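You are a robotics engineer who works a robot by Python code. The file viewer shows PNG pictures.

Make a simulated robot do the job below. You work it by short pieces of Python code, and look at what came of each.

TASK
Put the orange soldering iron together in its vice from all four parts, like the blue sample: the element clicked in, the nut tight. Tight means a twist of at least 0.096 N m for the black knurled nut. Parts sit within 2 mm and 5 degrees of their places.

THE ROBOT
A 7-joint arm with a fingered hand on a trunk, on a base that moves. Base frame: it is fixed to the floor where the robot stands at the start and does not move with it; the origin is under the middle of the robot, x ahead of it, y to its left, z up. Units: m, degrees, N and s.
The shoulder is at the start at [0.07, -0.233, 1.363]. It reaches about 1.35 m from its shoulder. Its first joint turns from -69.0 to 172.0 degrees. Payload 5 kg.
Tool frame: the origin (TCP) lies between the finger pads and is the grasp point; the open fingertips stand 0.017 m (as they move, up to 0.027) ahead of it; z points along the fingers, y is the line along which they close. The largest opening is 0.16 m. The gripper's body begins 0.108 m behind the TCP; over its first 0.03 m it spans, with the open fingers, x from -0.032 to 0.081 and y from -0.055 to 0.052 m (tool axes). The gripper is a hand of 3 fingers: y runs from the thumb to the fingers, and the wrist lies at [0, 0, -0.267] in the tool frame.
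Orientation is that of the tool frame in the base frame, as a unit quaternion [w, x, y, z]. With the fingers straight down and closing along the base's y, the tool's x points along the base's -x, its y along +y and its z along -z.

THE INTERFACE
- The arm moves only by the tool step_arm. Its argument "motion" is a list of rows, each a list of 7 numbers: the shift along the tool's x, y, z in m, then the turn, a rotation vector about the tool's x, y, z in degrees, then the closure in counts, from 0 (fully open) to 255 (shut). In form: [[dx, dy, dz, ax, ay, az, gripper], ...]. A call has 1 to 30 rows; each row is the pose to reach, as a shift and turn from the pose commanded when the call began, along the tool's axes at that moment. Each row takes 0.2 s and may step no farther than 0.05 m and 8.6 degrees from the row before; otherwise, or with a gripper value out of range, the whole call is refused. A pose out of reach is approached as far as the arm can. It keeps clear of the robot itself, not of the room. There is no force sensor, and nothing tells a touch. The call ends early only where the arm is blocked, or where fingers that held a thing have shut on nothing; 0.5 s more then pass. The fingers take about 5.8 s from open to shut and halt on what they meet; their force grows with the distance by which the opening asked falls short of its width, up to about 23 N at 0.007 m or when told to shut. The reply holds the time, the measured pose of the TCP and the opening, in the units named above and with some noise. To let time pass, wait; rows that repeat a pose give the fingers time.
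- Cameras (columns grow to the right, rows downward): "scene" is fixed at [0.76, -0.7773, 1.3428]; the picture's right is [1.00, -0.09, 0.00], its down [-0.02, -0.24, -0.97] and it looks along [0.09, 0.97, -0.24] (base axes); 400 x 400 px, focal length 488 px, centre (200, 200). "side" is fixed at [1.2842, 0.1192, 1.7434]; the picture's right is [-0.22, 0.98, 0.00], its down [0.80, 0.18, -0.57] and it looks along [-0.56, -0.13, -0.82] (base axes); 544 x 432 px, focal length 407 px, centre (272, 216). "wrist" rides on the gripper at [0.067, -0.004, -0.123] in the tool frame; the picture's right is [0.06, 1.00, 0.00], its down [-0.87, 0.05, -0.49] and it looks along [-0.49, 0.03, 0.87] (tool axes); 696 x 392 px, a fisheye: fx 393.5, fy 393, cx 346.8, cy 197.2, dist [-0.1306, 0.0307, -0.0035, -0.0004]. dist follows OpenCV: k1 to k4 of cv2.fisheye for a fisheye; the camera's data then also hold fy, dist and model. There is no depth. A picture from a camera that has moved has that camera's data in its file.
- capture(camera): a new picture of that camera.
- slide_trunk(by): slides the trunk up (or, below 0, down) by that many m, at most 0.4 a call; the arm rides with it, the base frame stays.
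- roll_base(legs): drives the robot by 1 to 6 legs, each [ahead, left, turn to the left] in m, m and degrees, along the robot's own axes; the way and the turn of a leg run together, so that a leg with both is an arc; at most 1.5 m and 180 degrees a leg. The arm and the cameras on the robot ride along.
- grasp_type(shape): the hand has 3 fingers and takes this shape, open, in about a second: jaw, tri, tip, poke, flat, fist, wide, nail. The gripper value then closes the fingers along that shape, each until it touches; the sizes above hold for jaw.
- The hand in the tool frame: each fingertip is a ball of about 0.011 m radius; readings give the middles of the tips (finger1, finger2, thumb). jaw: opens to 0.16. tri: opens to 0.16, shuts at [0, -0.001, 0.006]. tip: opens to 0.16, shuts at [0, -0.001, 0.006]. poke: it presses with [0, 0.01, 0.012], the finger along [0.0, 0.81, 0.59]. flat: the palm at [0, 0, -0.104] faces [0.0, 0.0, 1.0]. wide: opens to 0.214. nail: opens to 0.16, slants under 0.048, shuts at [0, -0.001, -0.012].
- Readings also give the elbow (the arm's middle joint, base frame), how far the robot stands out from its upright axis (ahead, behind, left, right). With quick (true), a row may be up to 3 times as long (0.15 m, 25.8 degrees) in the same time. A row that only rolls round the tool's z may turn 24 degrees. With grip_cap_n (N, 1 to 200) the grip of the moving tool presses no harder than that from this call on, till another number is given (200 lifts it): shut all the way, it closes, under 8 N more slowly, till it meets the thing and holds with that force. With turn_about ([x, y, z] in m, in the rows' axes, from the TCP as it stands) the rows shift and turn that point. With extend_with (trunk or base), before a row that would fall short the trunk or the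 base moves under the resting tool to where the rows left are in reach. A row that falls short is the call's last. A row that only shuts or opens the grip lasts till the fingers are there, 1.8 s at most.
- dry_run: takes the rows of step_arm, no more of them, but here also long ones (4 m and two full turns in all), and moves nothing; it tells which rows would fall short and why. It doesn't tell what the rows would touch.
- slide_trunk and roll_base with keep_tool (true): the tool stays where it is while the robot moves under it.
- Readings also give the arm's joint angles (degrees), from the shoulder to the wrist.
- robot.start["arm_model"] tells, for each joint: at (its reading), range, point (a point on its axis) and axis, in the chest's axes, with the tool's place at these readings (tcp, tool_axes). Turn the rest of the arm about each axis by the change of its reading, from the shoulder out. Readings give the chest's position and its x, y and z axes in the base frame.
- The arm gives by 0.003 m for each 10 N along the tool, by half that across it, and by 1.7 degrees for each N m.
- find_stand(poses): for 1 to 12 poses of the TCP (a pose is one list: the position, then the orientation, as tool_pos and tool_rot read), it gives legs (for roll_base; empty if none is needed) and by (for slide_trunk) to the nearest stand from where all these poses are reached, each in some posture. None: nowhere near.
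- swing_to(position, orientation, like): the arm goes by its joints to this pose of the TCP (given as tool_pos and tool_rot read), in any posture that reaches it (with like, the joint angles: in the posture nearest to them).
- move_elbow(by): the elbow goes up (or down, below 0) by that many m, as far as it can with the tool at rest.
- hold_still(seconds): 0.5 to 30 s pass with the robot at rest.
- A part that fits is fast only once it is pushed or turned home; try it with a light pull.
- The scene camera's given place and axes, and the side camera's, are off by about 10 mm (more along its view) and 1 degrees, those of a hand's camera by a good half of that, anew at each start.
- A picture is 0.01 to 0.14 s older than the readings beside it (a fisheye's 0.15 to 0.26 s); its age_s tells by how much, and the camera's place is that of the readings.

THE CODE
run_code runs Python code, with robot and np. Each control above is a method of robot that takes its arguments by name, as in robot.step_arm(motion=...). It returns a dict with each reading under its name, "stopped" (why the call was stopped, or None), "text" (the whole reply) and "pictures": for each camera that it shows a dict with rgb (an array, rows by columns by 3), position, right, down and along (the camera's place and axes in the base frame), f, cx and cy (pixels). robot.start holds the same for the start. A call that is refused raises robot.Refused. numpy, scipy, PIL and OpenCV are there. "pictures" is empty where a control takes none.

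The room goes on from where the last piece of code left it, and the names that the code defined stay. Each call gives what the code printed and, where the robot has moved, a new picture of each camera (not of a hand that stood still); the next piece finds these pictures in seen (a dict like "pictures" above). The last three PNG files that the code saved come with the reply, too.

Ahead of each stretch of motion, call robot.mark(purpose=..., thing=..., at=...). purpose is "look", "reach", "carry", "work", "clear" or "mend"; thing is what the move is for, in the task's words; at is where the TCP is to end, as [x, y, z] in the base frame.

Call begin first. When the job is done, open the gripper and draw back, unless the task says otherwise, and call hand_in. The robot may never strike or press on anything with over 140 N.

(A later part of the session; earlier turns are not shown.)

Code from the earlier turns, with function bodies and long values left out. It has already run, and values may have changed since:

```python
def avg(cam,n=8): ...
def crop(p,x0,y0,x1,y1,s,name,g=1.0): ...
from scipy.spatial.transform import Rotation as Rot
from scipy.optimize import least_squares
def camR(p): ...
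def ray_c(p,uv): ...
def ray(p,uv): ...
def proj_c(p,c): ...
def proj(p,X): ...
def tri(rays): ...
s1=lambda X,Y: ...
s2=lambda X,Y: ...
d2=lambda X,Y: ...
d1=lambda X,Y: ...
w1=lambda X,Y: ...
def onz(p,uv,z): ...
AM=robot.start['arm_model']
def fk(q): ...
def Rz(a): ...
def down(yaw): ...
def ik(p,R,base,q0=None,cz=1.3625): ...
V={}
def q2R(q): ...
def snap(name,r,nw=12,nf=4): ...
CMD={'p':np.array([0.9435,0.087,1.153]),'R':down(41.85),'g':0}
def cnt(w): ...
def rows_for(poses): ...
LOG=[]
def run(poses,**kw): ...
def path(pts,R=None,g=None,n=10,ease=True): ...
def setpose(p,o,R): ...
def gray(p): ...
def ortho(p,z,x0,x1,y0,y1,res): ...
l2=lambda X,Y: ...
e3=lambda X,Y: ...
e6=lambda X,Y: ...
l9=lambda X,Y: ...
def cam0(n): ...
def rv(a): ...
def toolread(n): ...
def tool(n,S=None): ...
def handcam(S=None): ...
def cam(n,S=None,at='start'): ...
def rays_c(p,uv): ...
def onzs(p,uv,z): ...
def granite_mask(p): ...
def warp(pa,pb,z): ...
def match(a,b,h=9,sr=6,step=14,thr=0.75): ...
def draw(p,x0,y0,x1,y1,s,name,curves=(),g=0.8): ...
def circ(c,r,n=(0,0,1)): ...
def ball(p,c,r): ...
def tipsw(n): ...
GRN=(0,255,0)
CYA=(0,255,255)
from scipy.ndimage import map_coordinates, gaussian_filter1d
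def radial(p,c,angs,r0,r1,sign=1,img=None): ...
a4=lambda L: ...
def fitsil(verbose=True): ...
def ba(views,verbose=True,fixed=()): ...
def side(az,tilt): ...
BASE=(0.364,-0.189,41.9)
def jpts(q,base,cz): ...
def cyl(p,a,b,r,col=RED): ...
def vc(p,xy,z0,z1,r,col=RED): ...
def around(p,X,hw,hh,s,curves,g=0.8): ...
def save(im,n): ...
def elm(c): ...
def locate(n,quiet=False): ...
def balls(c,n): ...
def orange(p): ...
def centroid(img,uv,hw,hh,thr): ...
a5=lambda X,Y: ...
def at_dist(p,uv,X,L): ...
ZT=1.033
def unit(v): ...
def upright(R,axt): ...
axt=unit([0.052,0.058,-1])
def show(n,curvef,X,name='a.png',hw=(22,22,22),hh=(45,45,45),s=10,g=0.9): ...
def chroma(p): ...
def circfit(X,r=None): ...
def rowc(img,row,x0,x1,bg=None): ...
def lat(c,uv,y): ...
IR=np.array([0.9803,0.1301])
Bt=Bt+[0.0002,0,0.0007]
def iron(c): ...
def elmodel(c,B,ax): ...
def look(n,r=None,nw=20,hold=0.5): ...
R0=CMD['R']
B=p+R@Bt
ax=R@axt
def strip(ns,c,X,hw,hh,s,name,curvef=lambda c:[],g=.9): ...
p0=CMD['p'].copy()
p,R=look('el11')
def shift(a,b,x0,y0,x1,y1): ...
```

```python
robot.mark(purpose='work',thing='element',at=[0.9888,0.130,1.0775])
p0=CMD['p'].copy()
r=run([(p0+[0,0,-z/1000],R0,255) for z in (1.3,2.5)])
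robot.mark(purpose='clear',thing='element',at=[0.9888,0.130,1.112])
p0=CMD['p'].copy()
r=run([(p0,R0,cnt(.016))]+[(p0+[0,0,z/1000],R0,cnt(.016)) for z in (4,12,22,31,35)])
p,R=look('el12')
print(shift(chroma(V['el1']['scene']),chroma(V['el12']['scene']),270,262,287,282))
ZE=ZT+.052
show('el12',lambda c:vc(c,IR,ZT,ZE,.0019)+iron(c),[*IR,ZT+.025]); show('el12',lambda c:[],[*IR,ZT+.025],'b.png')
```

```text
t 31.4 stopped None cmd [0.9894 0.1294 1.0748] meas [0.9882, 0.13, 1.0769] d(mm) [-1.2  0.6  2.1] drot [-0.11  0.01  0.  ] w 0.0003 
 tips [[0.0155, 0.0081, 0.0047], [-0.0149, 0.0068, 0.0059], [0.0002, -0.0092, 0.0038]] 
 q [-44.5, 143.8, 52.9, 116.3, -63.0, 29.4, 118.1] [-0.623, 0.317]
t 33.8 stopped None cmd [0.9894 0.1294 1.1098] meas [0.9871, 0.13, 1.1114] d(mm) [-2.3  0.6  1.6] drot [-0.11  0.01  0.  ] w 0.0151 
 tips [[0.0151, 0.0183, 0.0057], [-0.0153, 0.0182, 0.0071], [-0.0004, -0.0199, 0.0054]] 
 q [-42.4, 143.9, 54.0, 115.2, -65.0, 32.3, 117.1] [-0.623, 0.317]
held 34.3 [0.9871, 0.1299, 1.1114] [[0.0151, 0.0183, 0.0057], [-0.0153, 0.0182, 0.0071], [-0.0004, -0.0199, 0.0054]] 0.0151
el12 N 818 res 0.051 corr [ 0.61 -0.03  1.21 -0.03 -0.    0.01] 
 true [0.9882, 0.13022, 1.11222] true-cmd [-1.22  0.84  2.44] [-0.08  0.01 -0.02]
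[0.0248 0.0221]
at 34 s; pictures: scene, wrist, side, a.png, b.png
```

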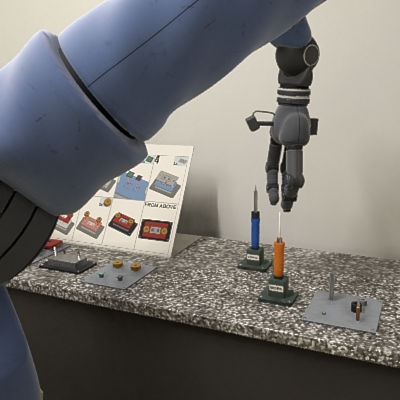

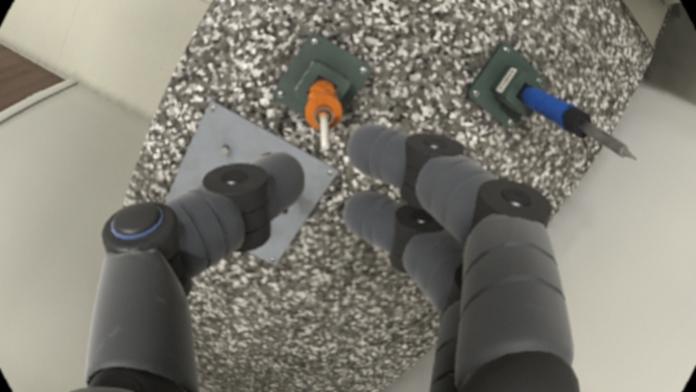

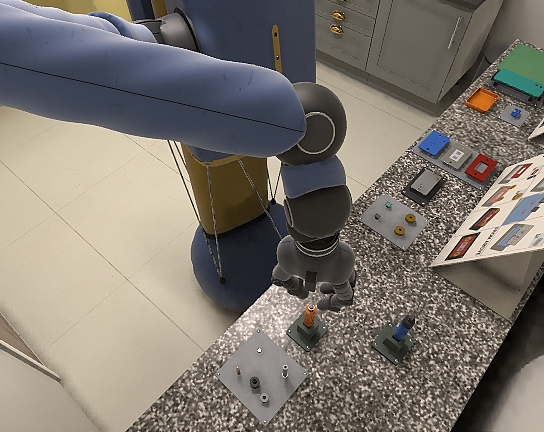

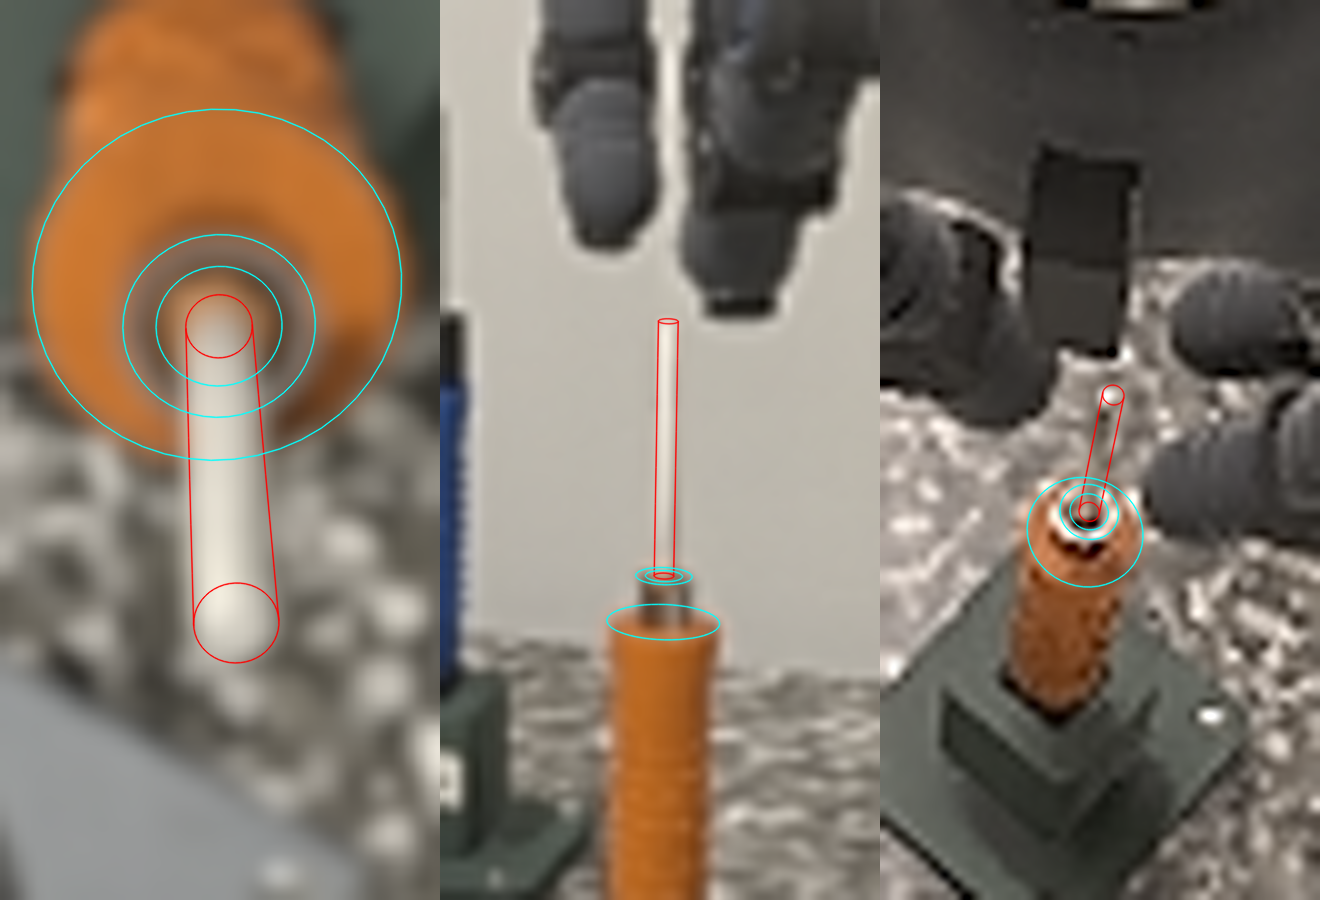

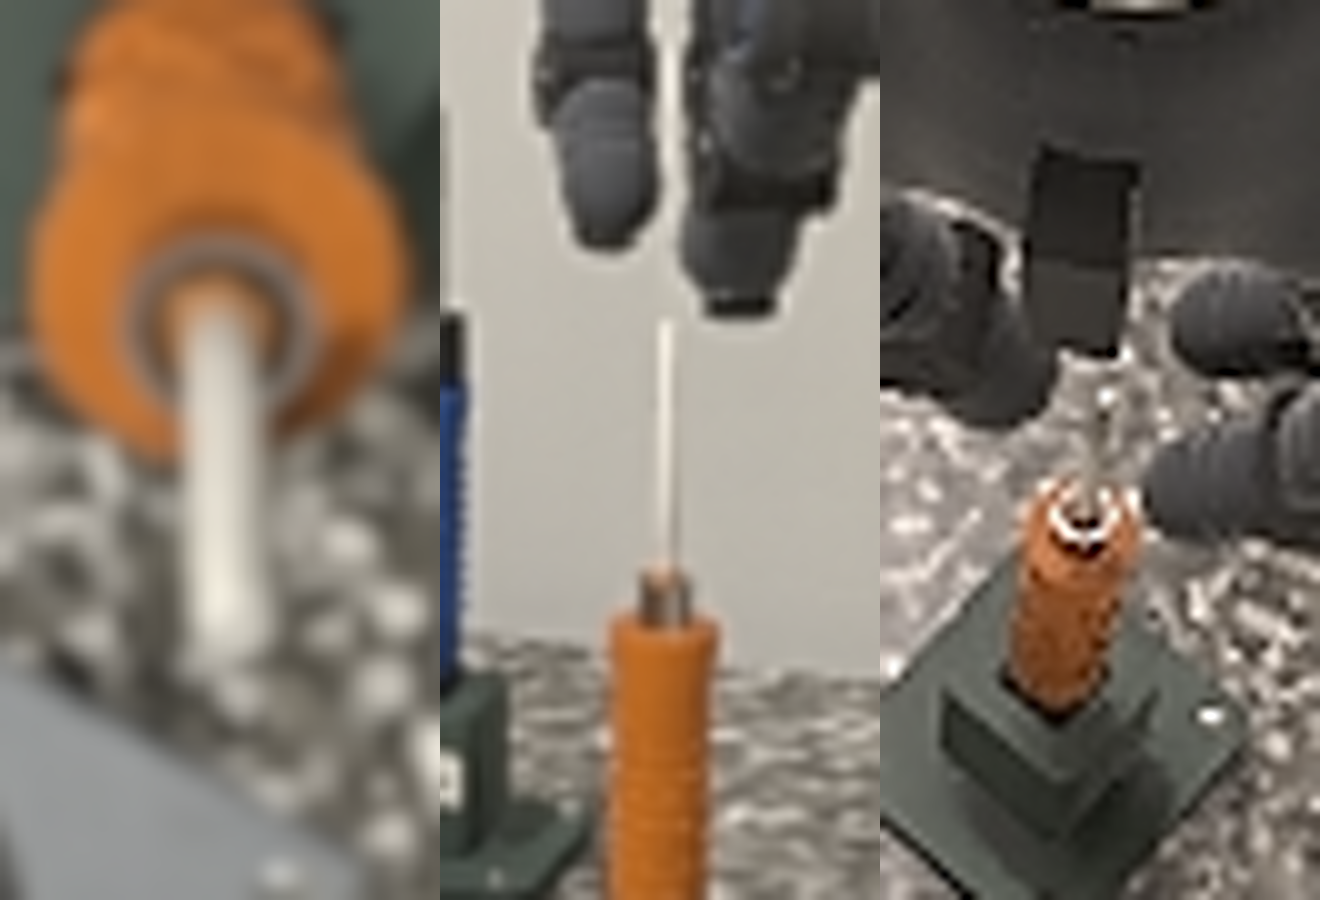

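```python
ZTR=0.9075
TP=np.array([1.0958,0.0110])
def cone(p,a,b,r,col=GRN):
    a=np.array(a,float);b=np.array(b,float);s=np.cross(b-a,a-p['position']);s*=r/np.linalg.norm(s)
    return [(np.array([a+s,b,a-s]),col)]
def tipm(c,B,ax=np.array([0,0,1.])): B=np.array(B); return cyl(c,B,B+ax*.026,.0032)+cone(c,B+ax*.026,B+ax*.042,.0025)
cs_=[cam('el1'),cam('el2'),cam('low'),cam('scene')]
save(np.vstack([np.hstack([around(c,[*TP,.928],22,20,8,tipm(c,[*TP,ZTR]) if k else []) for c in cs_]) for k in (0,1)]),'a.png')
SL=np.array([1.0794,0.1012])
def slm(c,B,ax=np.array([0,0,1.])): B=np.array(B); return cyl(c,B,B+ax*.0565,.0042)+[(circ(B+ax*.001,.0055,ax),GRN),(circ(B+ax*.0565,.0026,ax),GRN)]
save(np.vstack([np.hstack([around(c,[*SL,.938],24,24,7,slm(c,[*SL,ZTR]) if k else []) for c in [cam('el2'),cam('low'),cam('scene'),cam('side')]]) for k in (0,1)]),'b.png')
NT=np.array([1.1079,0.0463])
def nutm(c,B,ax=np.array([0,0,1.])): B=np.array(B); return cyl(c,B,B+ax*.016,.009)+[(circ(B+ax*.016,.0045,ax),GRN)]
save(np.vstack([np.hstack([around(c,[*NT,.916],24,24,7,nutm(c,[*NT,ZTR]) if k else []) for c in [cam('el2'),cam('low'),cam('scene'),cam('side')]]) for k in (0,1)]),'c.png')
```

```text
at 34 s; pictures: a.png, b.png, c.png
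```

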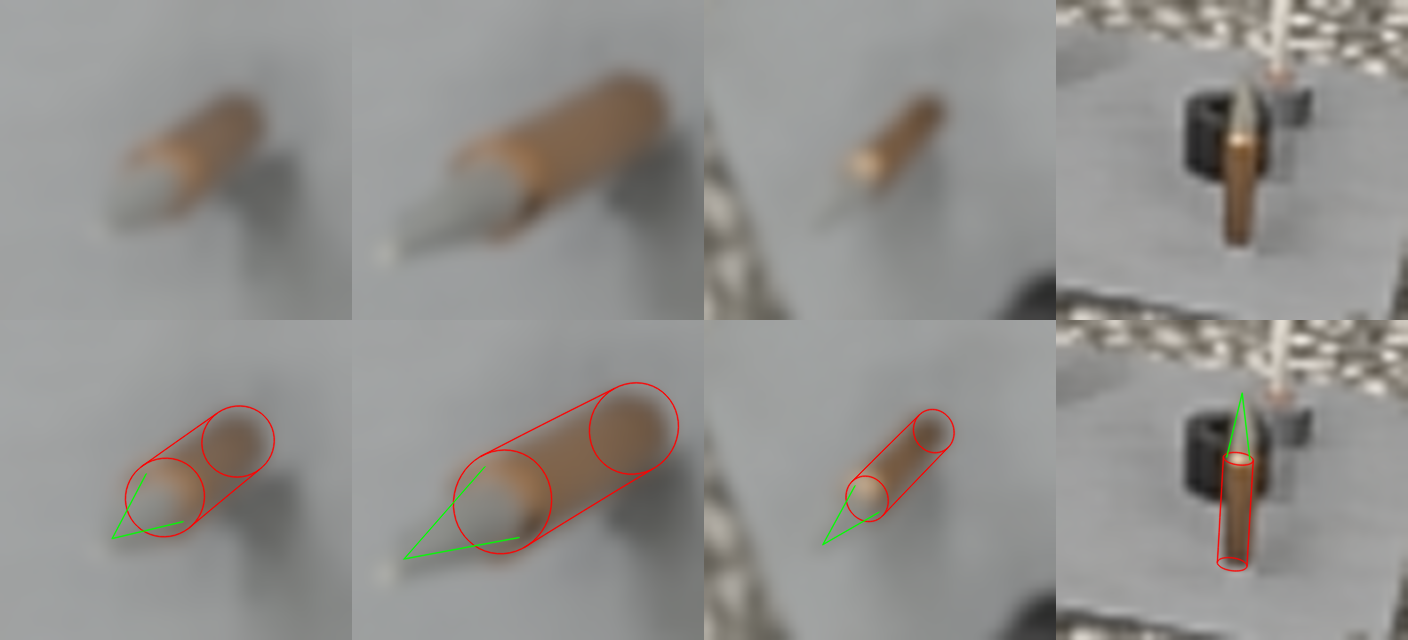

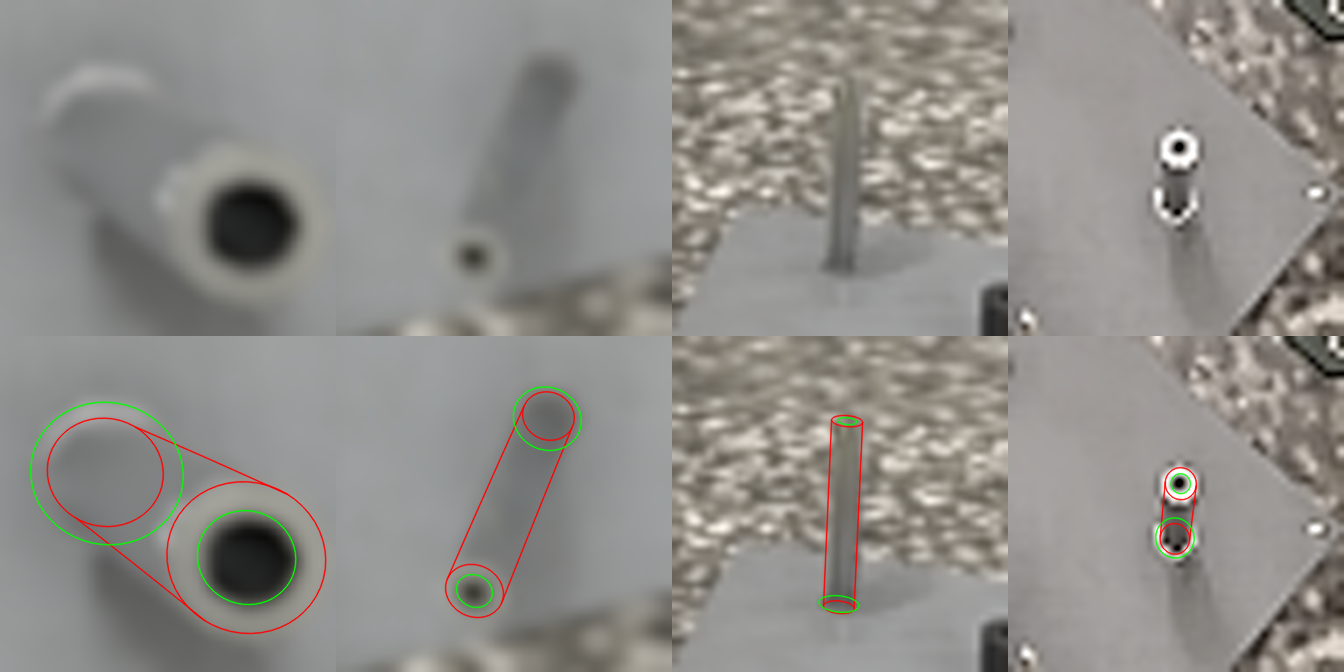

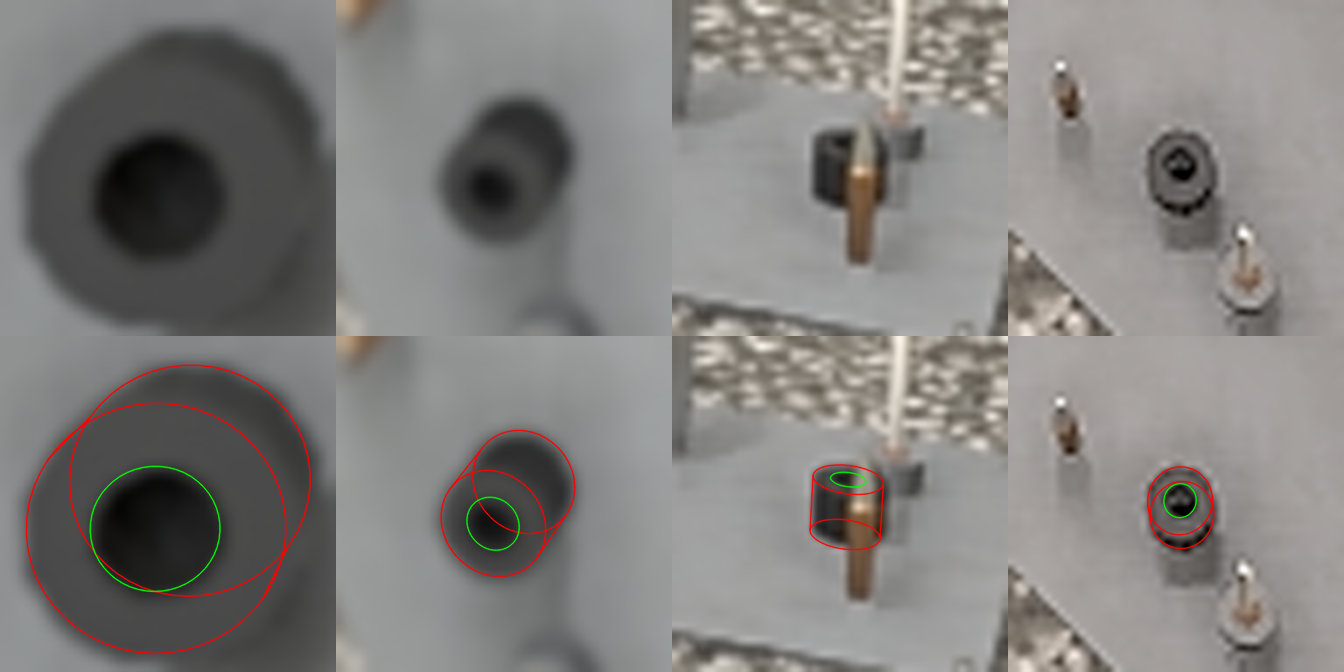

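```python
TP=np.array([1.0959,0.0108]); ZTR=0.9082
def tipm(c,B,ax=np.array([0,0,1.])): B=np.array(B); return cyl(c,B,B+ax*.022,.00275)+cyl(c,B+ax*.022,B+ax*.0255,.0032)+cone(c,B+ax*.0255,B+ax*.044,.0021)
def part_axis(beta,u3):
    u3=unit(u3); d0=unit(np.array([0,0,1.])-u3*u3[2]); v=np.cross(u3,d0); b=np.radians(beta)
    return -(np.cos(b)*d0+np.sin(b)*v)
a_t=part_axis(35,[15.2,19.5,1.6]); print(a_t)
Rt_=upright(down(0),a_t); PIN=np.array([0.0079,-0.0001,0.0056])
pg=np.array([*TP,ZTR+.0185])-Rt_@PIN; pi_=np.array([*IR,1.11])-Rt_@PIN
print(pg,Rt_)
qn=LOG[-1][1]['joint angles']
for P_ in (pg,pi_,pi_+[0,0,.06]):
    q,e=ik(P_,Rt_,BASE,qn,1.231); J=jpts(q,BASE,1.231); print(q,e,J[3].round(2),(J[3]@[.868,-.497,0]).round(2))
print(robot.dry_run(motion=rows_for([(pg+[0,0,.1],Rt_,230),(pg,Rt_,230),(pg+[0,0,.15],Rt_,230),(pi_+[0,0,.02],Rt_,230),(pi_-[0,0,.03],Rt_,230)]))['text'])
```

```text
[-0.4199  0.3943 -0.8174]
[1.1007 0.008  0.9346] [[-0.903  -0.0911  0.4199]
 [ 0.0911  0.9144  0.3943]
 [-0.4199  0.3943 -0.8174]]
[-51. 118.  42. 135. -53. -28. 104.] 0.0 [ 1.07 -0.52  1.39] 1.18
[-39. 140.  55. 136. -63.  -8. 133.] 0.0 [ 1.01 -0.37  1.57] 1.06
[-34. 139.  57. 134. -64.  -1. 131.] 0.0 [ 0.99 -0.39  1.59] 1.06
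every row is in reach
fingertips at the last pose, as now bent (base frame): [[0.971, 0.147, 1.085], [0.999, 0.145, 1.097], [0.988, 0.111, 1.077]]
at 34 s; pictures: scene, wrist, side
```

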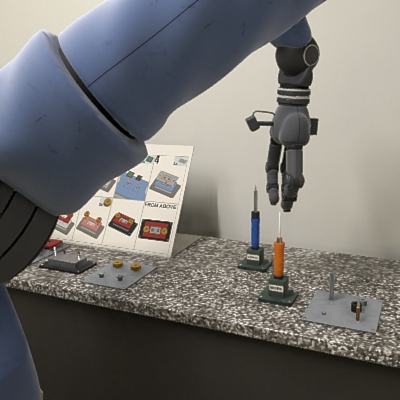

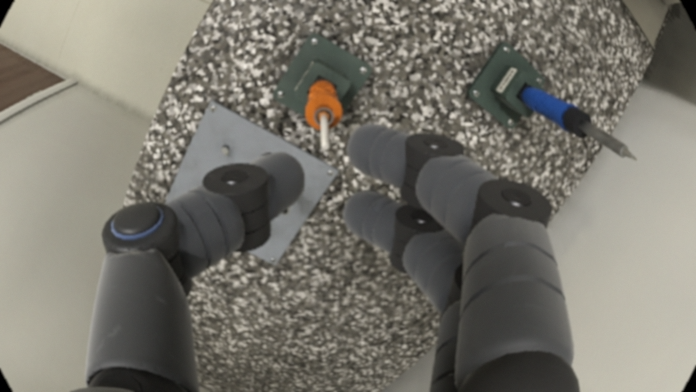

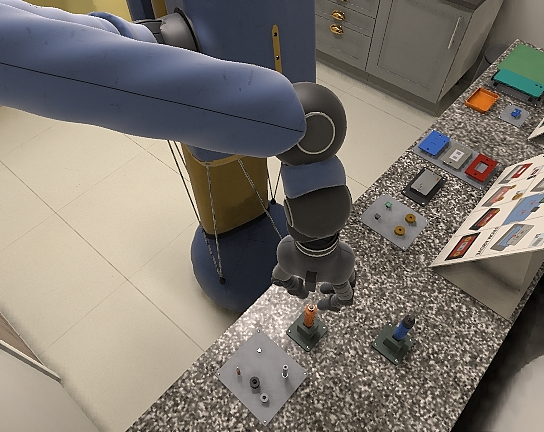

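```python
def simpath(ps,q):
    out=[]
    for p,R,g in ps:
        q0=np.array(q,float); rg=np.array(AM['range']); Rb=Rz(BASE[2]); pc=Rb.T@(np.array(p)-[BASE[0],BASE[1],1.231]); Rc=Rb.T@R
        def f(q):
            a,b=fk(q); return np.r_[(a-pc)*1000,Rot.from_matrix(b@Rc.T).as_rotvec(degrees=True)*5,(q-q0)*0.02]
        q=least_squares(f,np.clip(q0,rg[:,0]+.01,rg[:,1]-.01),bounds=(rg[:,0],rg[:,1])).x
        out.append(jpts(q,BASE,1.231)[3]@[.868,-.497,0])
    return q.round(0),np.max(out).round(3)
print([ (np.array(l[1]['elbow'])@[.868,-.497,0]).round(3) for l in LOG])
for beta in (35,30):
  for yaw in (10,0,-10,-20):
    a=part_axis(beta,[15.2,19.5,1.6]); R_=upright(down(yaw),a); pg=np.array([*TP,ZTR+.0185])-R_@PIN
    print(beta,yaw,simpath(path([pg+[0,0,.15],pg],R_,None,6),qn))
```

```text
[np.float64(1.08), np.float64(1.082), np.float64(1.082), np.float64(1.082), np.float64(1.047), np.float64(1.047), np.float64(1.051), np.float64(1.047), np.float64(1.051), np.float64(1.049), np.float64(1.051), np.float64(1.045)]
35 10 (array([-49., 113.,  40., 133., -47., -23.,  88.]), np.float64(1.191))
35 0 (array([-50., 119.,  40., 135., -52., -28., 104.]), np.float64(1.179))
35 -10 (array([-51., 125.,  40., 135., -57., -30., 122.]), np.float64(1.159))
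35 -20 (array([-51., 132.,  40., 135., -63., -30., 140.]), np.float64(1.133))
30 10 (array([-49., 116.,  40., 131., -50., -17.,  91.]), np.float64(1.184))
30 0 (array([-49., 120.,  40., 132., -53., -21., 105.]), np.float64(1.174))
30 -10 (array([-50., 125.,  40., 133., -58., -23., 120.]), np.float64(1.157))
30 -20 (array([-50., 130.,  40., 133., -62., -23., 136.]), np.float64(1.137))
at 34 s; pictures: none, as the robot has not moved
```

```python
a_t=part_axis(32,[15.2,19.5,1.6]); RT=upright(down(-14),a_t)
OFF=np.array([-0.0012,0.0005,0.001])
pg=np.array([*TP,ZTR+.0185])-RT@PIN
robot.mark(purpose='reach',thing='tip',at=pg.tolist())
ps=path([CMD['p']+[.02,-.02,.025],pg-OFF+[0,0,.19],pg-OFF+[0,0,.045]],RT,None,16)
r=run(ps); print(r['elbow'],np.array(r['elbow'])@[.868,-.497,0],r['stands out'])
REFS=['low','base','el1','el12']
p,R=look('t1')
cw=cam('t1')
save(np.hstack([around(cw,[*TP,.935],45,60,7,tipm(cw,[*TP,ZTR]) if k else []) for k in (0,1)]),'a.png')
```

```text
t 38.0 stopped None cmd [1.1014 0.0066 0.9785] meas [1.1013, 0.0054, 0.9792] d(mm) [-0.1 -1.2  0.7] drot [0.21 0.19 0.1 ] w 0.0151 
 tips [[0.0151, 0.0183, 0.0057], [-0.0153, 0.0182, 0.0071], [-0.0004, -0.0199, 0.0054]] 
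 q [-44.6, 127.3, 41.4, 135.1, -62.5, -20.9, 129.3] [-0.623, 0.317]
[1.0593, -0.4568, 1.4687] 1.146502 [0.729, 0.28, 0.28, 0.767]
held 38.5 [1.1014, 0.0055, 0.9791] [[0.0151, 0.0183, 0.0057], [-0.0153, 0.0182, 0.0071], [-0.0004, -0.0199, 0.0054]] 0.0151
t1 N 612 res 0.051 corr [-0.95  0.26 -0.31 -0.16 -0.16 -0.11] 
 true [1.10085, 0.00575, 0.97926] true-cmd [-0.58 -0.81  0.74] [ 0.06  0.11 -0.05]
at 38 s; pictures: scene, wrist, side, a.png
```

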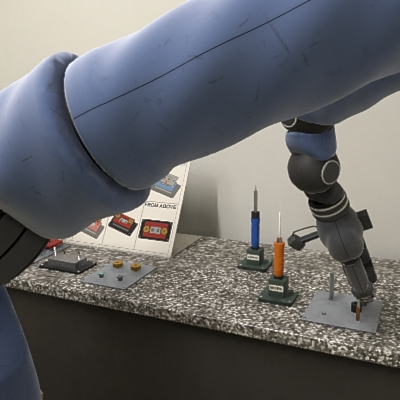

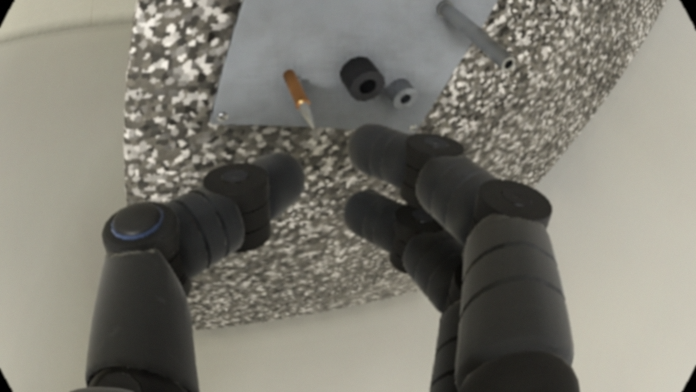

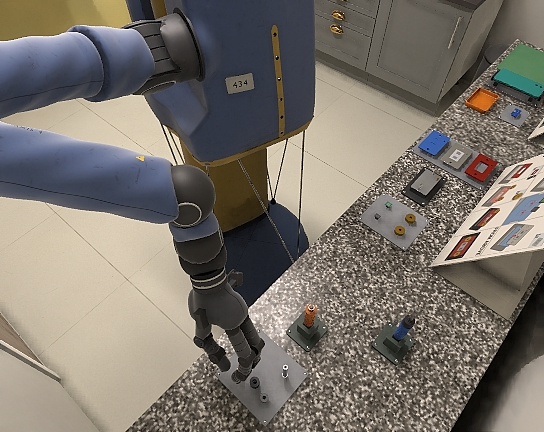

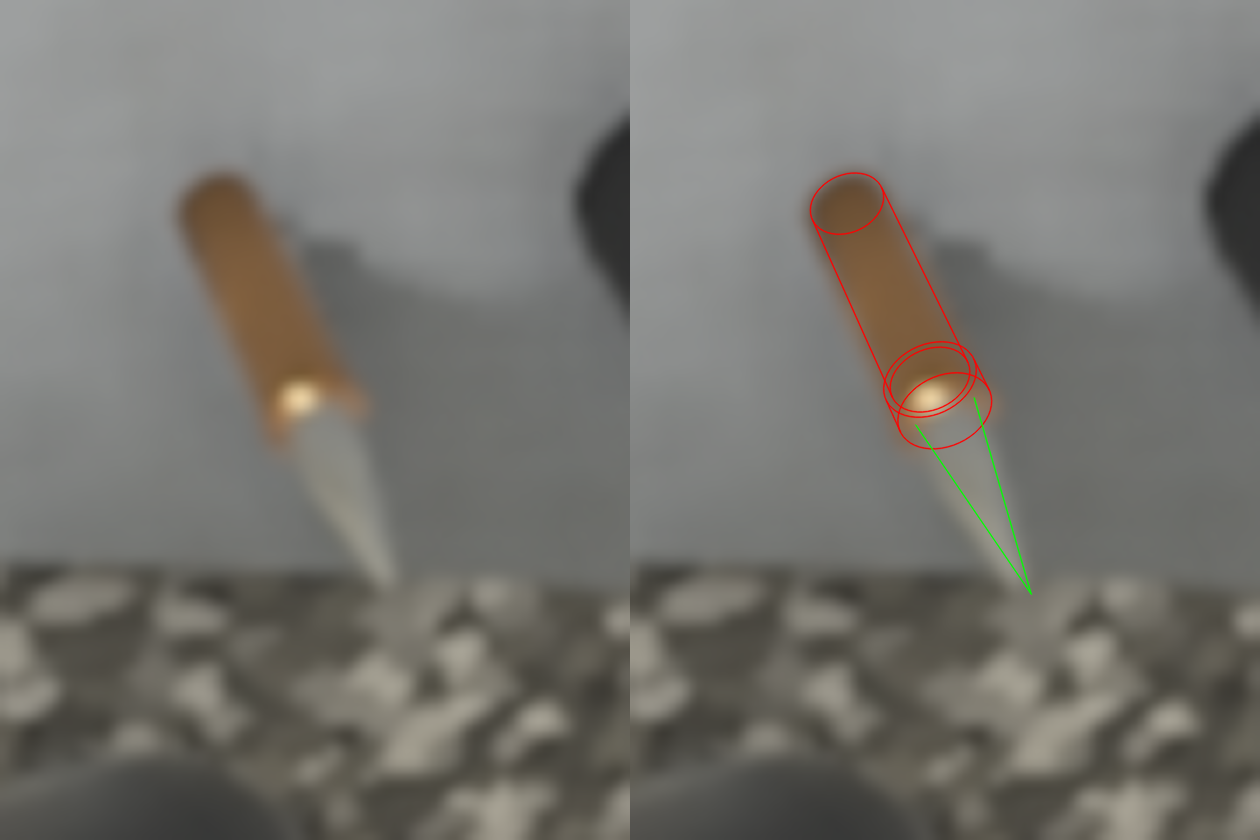

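```python
TP=np.array([1.0959,0.0107]); OFF=np.array([-0.0007,-0.0008,0.0007])
def tipm(c,B,ax=np.array([0,0,1.])): B=np.array(B); return cyl(c,B,B+ax*.0255,.003)+cone(c,B+ax*.0255,B+ax*.044,.0023)
pg=np.array([*TP,ZTR+.0185])-RT@PIN
robot.mark(purpose='reach',thing='tip',at=pg.tolist())
r=run(path([pg-OFF+[0,0,.03],pg-OFF],RT,cnt(.0125),7)); print(np.array(r['elbow'])@[.868,-.497,0])
p,R=look('t2')
print('tip in tool',R.T@(np.array([*TP,ZTR+.0185])-p), 'pinch',(p+R@PIN-[*TP,ZTR])*1000)
cw=cam('t2')
draw(cw,250,90,420,250,6,'a.png',tipm(cw,[*TP,ZTR])+balls(cw,'t2'),.7)
```

```text
t 40.3 stopped None cmd [1.1009 0.0078 0.9338] meas [1.0996, 0.0084, 0.9353] d(mm) [-1.3  0.6  1.5] drot [ 0.13  0.22 -0.04] w 0.0117 
 tips [[0.0147, 0.0168, 0.0066], [-0.0149, 0.0175, 0.0069], [0.0009, -0.0179, 0.005]] 
 q [-49.7, 128.0, 40.7, 134.6, -60.2, -25.9, 129.1] [-0.623, 0.317]
1.1468765
held 40.8 [1.0996, 0.0085, 0.9352] [[0.0147, 0.0168, 0.0066], [-0.0149, 0.0175, 0.0069], [0.0009, -0.0179, 0.005]] 0.0122
t2 N 632 res 0.061 corr [-0.09 -0.26 -0.5  -0.14 -0.15 -0.09] 
 true [1.09896, 0.00837, 0.93477] true-cmd [-1.97  0.61  0.96] [ 0.    0.09 -0.06]
tip in tool [ 0.0065 -0.0013  0.006 ] pinch [-1.2806  1.4141 18.7639]
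at 41 s; pictures: scene, wrist, side, a.png
```

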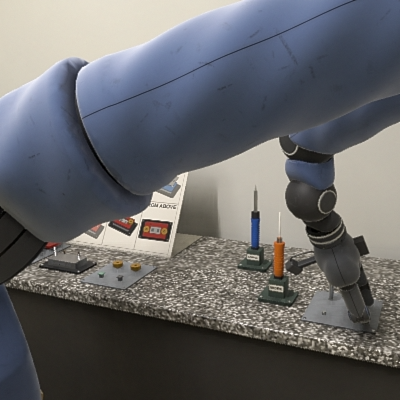

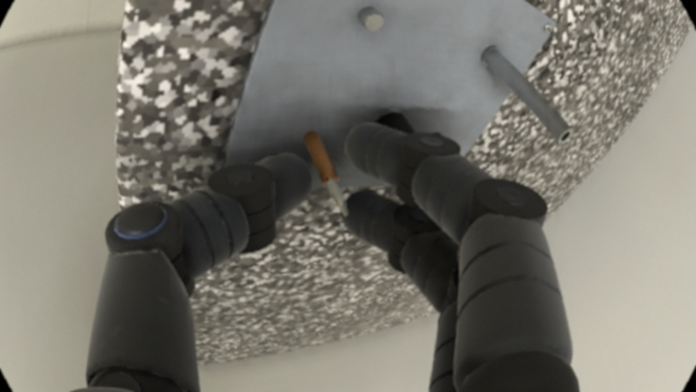

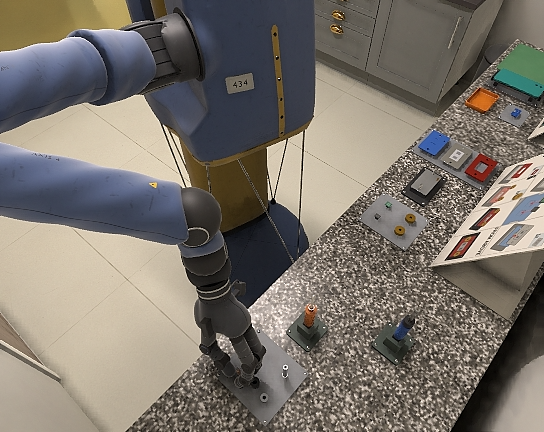

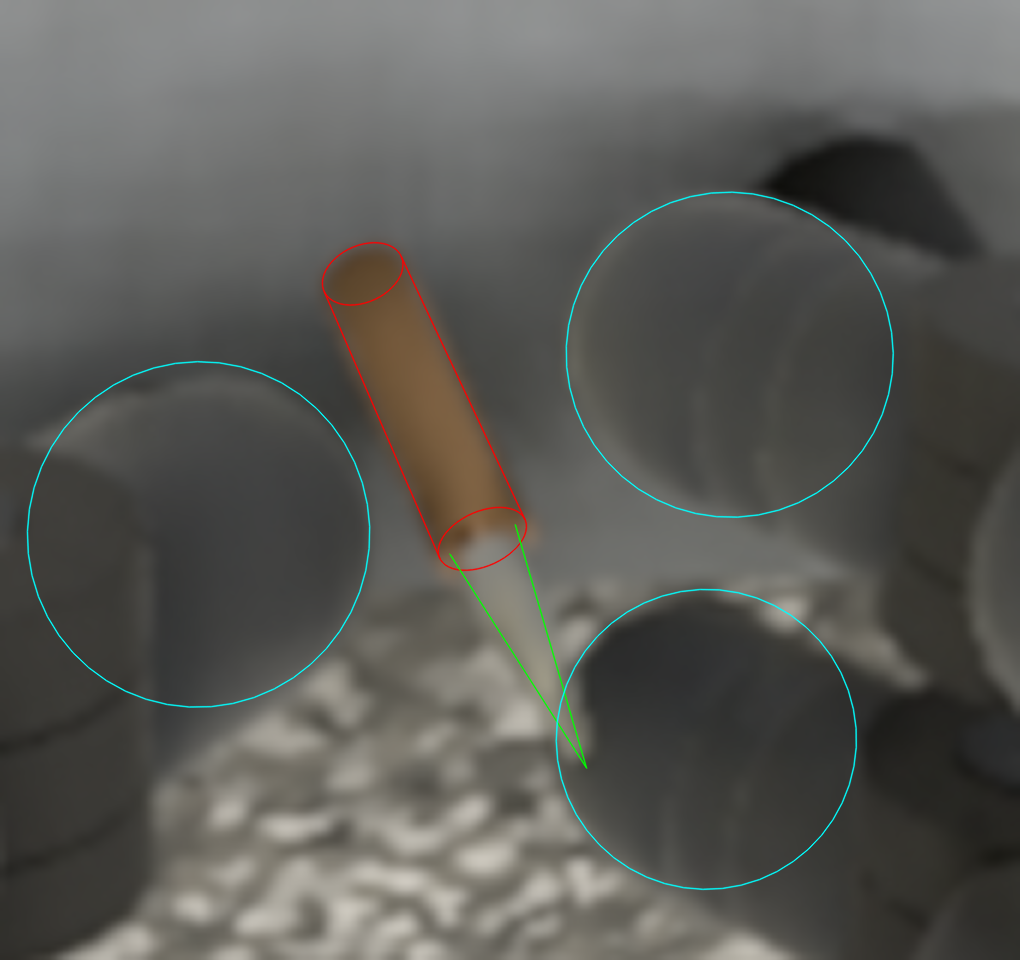

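```python
r=run(path([CMD['p']+[.0012,-.0013,0]],n=2))
p,R=look('t3')
print('tip in tool',R.T@(np.array([*TP,ZTR+.0185])-p), 'pinch',(p+R@PIN-[*TP,ZTR])*1000)
```

```text
t 41.5 stopped None cmd [1.1021 0.0065 0.9338] meas [1.1009, 0.0087, 0.9366] d(mm) [-1.2  2.2  2.8] drot [ 0.18  0.46 -0.11] w 0.0121 
 tips [[0.0147, 0.0168, 0.0066], [-0.0149, 0.0175, 0.0069], [0.0009, -0.0179, 0.005]] 
 q [-49.6, 127.6, 40.6, 134.5, -60.1, -25.8, 128.6] [-0.623, 0.317]
held 42.0 [1.101, 0.0087, 0.9367] [[0.0147, 0.0168, 0.0066], [-0.0149, 0.0175, 0.0069], [0.0009, -0.0179, 0.005]] 0.0122
t3 N 617 res 0.061 corr [-0.12 -1.15 -0.87 -0.11 -0.21 -0.04] 
 true [1.10089, 0.0067, 0.93511] true-cmd [-1.24  0.24  1.3 ] [ 0.04  0.15 -0.09]
tip in tool [ 0.0088 -0.0002  0.0059] pinch [ 0.6451 -0.2462 19.1108]
at 42 s; pictures: scene, wrist, side
```

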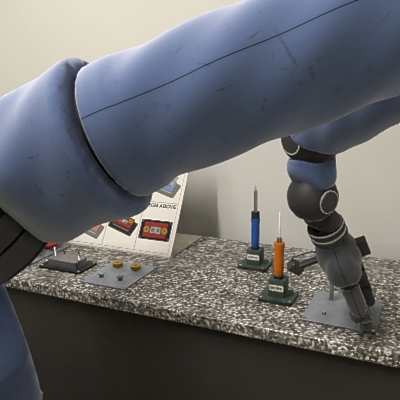

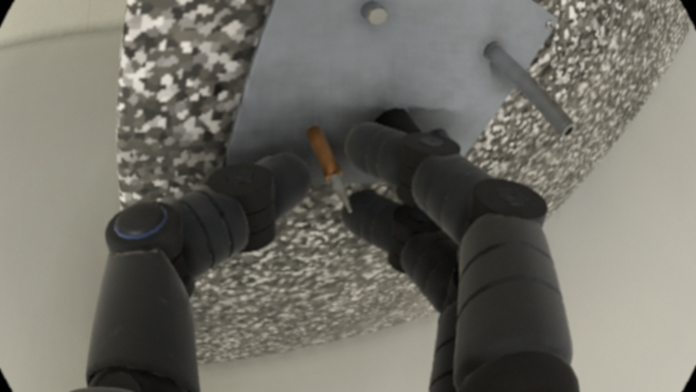

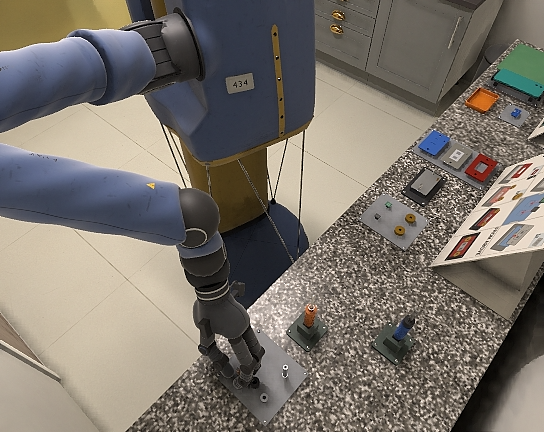

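```python
r=run([(CMD['p'],RT,255)],grip_cap_n=4)
p,R=look('t4')
cw=cam('t4')
draw(cw,250,90,420,250,6,'a.png',tipm(cw,[*TP,ZTR]),.7)
print(R.T@(np.array([*TP,ZTR])-p))
```

```text
t 42.9 stopped None cmd [1.1021 0.0065 0.9338] meas [1.1019, 0.0066, 0.9347] d(mm) [-0.2  0.1  0.9] drot [ 0.14  0.33 -0.02] w 0.0015 
 tips [[0.0151, 0.0096, 0.0055], [-0.0146, 0.0086, 0.0047], [-0.0007, -0.0111, 0.004]] 
 q [-49.6, 127.6, 40.6, 134.5, -60.1, -25.9, 128.6] [-0.623, 0.317]
held 43.4 [1.1019, 0.0066, 0.9348] [[0.0151, 0.0096, 0.0055], [-0.0146, 0.0086, 0.0047], [-0.0007, -0.0111, 0.004]] 0.0
t4 N 617 res 0.063 corr [-0.83  0.54 -0.36 -0.15 -0.17 -0.08] 
 true [1.10118, 0.00678, 0.93438] true-cmd [-0.95  0.32  0.57] [ 0.05  0.12 -0.06]
[ 0.0158 -0.0069  0.0208]
at 43 s; pictures: scene, wrist, side, a.png
```

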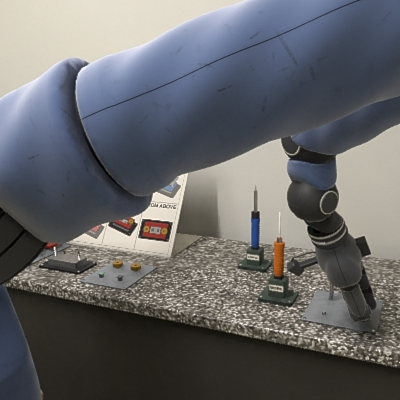

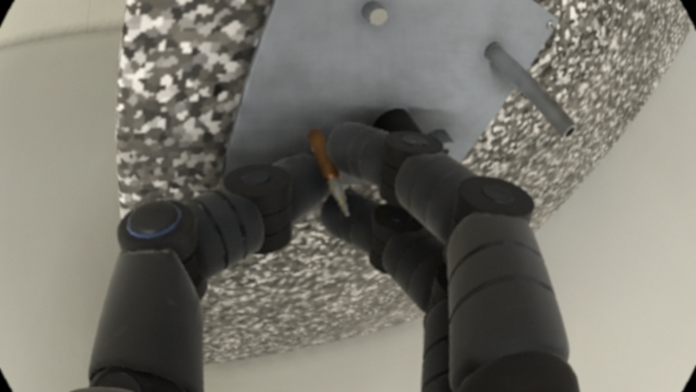

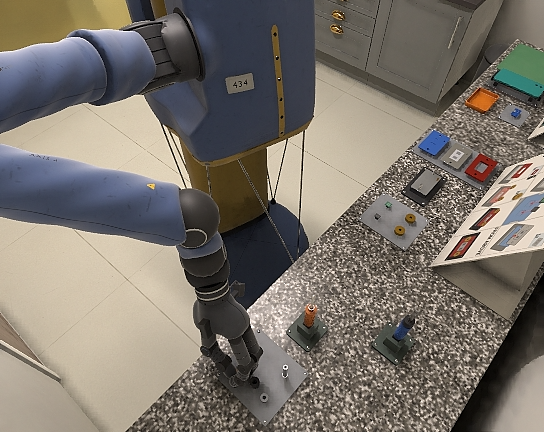

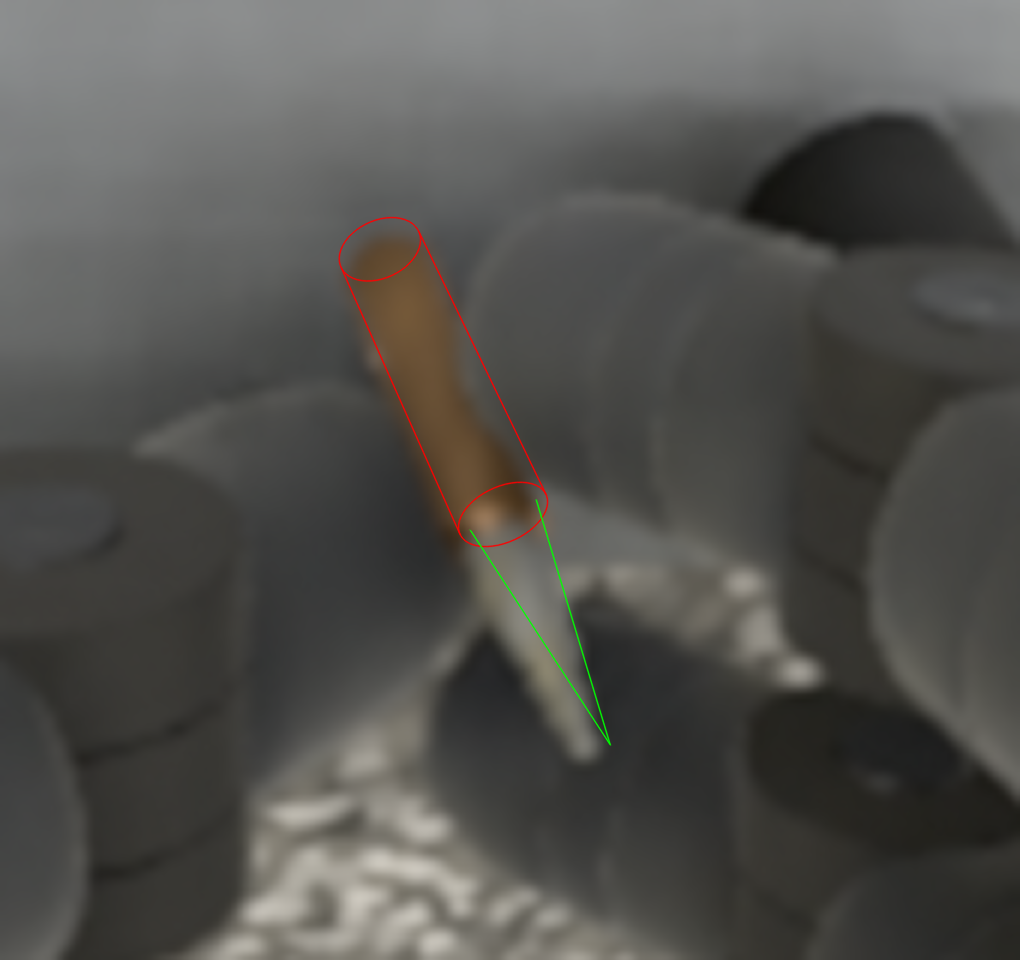

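```python
Bt=np.array([0.0158,-0.0069,0.0208])+a_t*.002
RT2=upright(down(0),a_t); ET=np.array([0.9804,0.1298,1.085]); OFF=np.array([-0.0005,0.0005,0.002])
pg=ET+[0,0,.010]-RT2@Bt
robot.mark(purpose='carry',thing='tip',at=pg.tolist())
p0=CMD['p'].copy(); up=[(p0+[0,0,z/1000],RT,255) for z in (2,6,13,23)]
sv=dict(CMD); CMD['p']=up[-1][0]
ps=path([p0+[0,0,.17],pg-OFF+[0.02,-.02,.055],pg-OFF],RT2,None,20)[3:]
CMD.update(sv)
r=run(up+ps); print(np.array(r['elbow'])@[.868,-.497,0])
p,R=look('t5',nw=40)
B=p+R@Bt; ax=R@a_t; print((B-ET)*1000,np.degrees(ax[:2]))
def rod(c): return cyl(c,[*IR,ZT],ET,.0019,CYA)
show('t5',lambda c:tipm(c,B,ax)+rod(c),B+[0,0,.01],hw=(45,20,20),hh=(70,70,70),s=8); show('t5',lambda c:[],B+[0,0,.01],'b.png',hw=(45,20,20),hh=(70,70,70),s=8)
```

```text
t 48.0 stopped None cmd [0.9869 0.1268 1.1172] meas [0.9864, 0.1264, 1.1182] d(mm) [-0.5 -0.4  1. ] drot [0.1  0.11 0.04] w 0.0 
 tips [[0.0151, 0.0096, 0.0055], [-0.0146, 0.0086, 0.0047], [-0.0007, -0.0111, 0.004]] 
 q [-37.0, 140.9, 53.9, 135.2, -61.9, -4.1, 132.2] [-0.623, 0.317]
1.0525298
held 48.5 [0.9864, 0.1263, 1.1182] [[0.0151, 0.0096, 0.0055], [-0.0146, 0.0086, 0.0047], [-0.0007, -0.0111, 0.004]] 0.0
t5 N 797 res 0.054 corr [-0.77 -0.55  0.03  0.   -0.14 -0.1 ] 
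 true [0.98593, 0.12587, 1.11875] true-cmd [-0.98 -0.93  1.53] [ 0.06 -0.04 -0.12]
[-0.4595 -1.3963  9.5259] [-0.044  -0.0573]
at 49 s; pictures: scene, wrist, side, a.png, b.png
```

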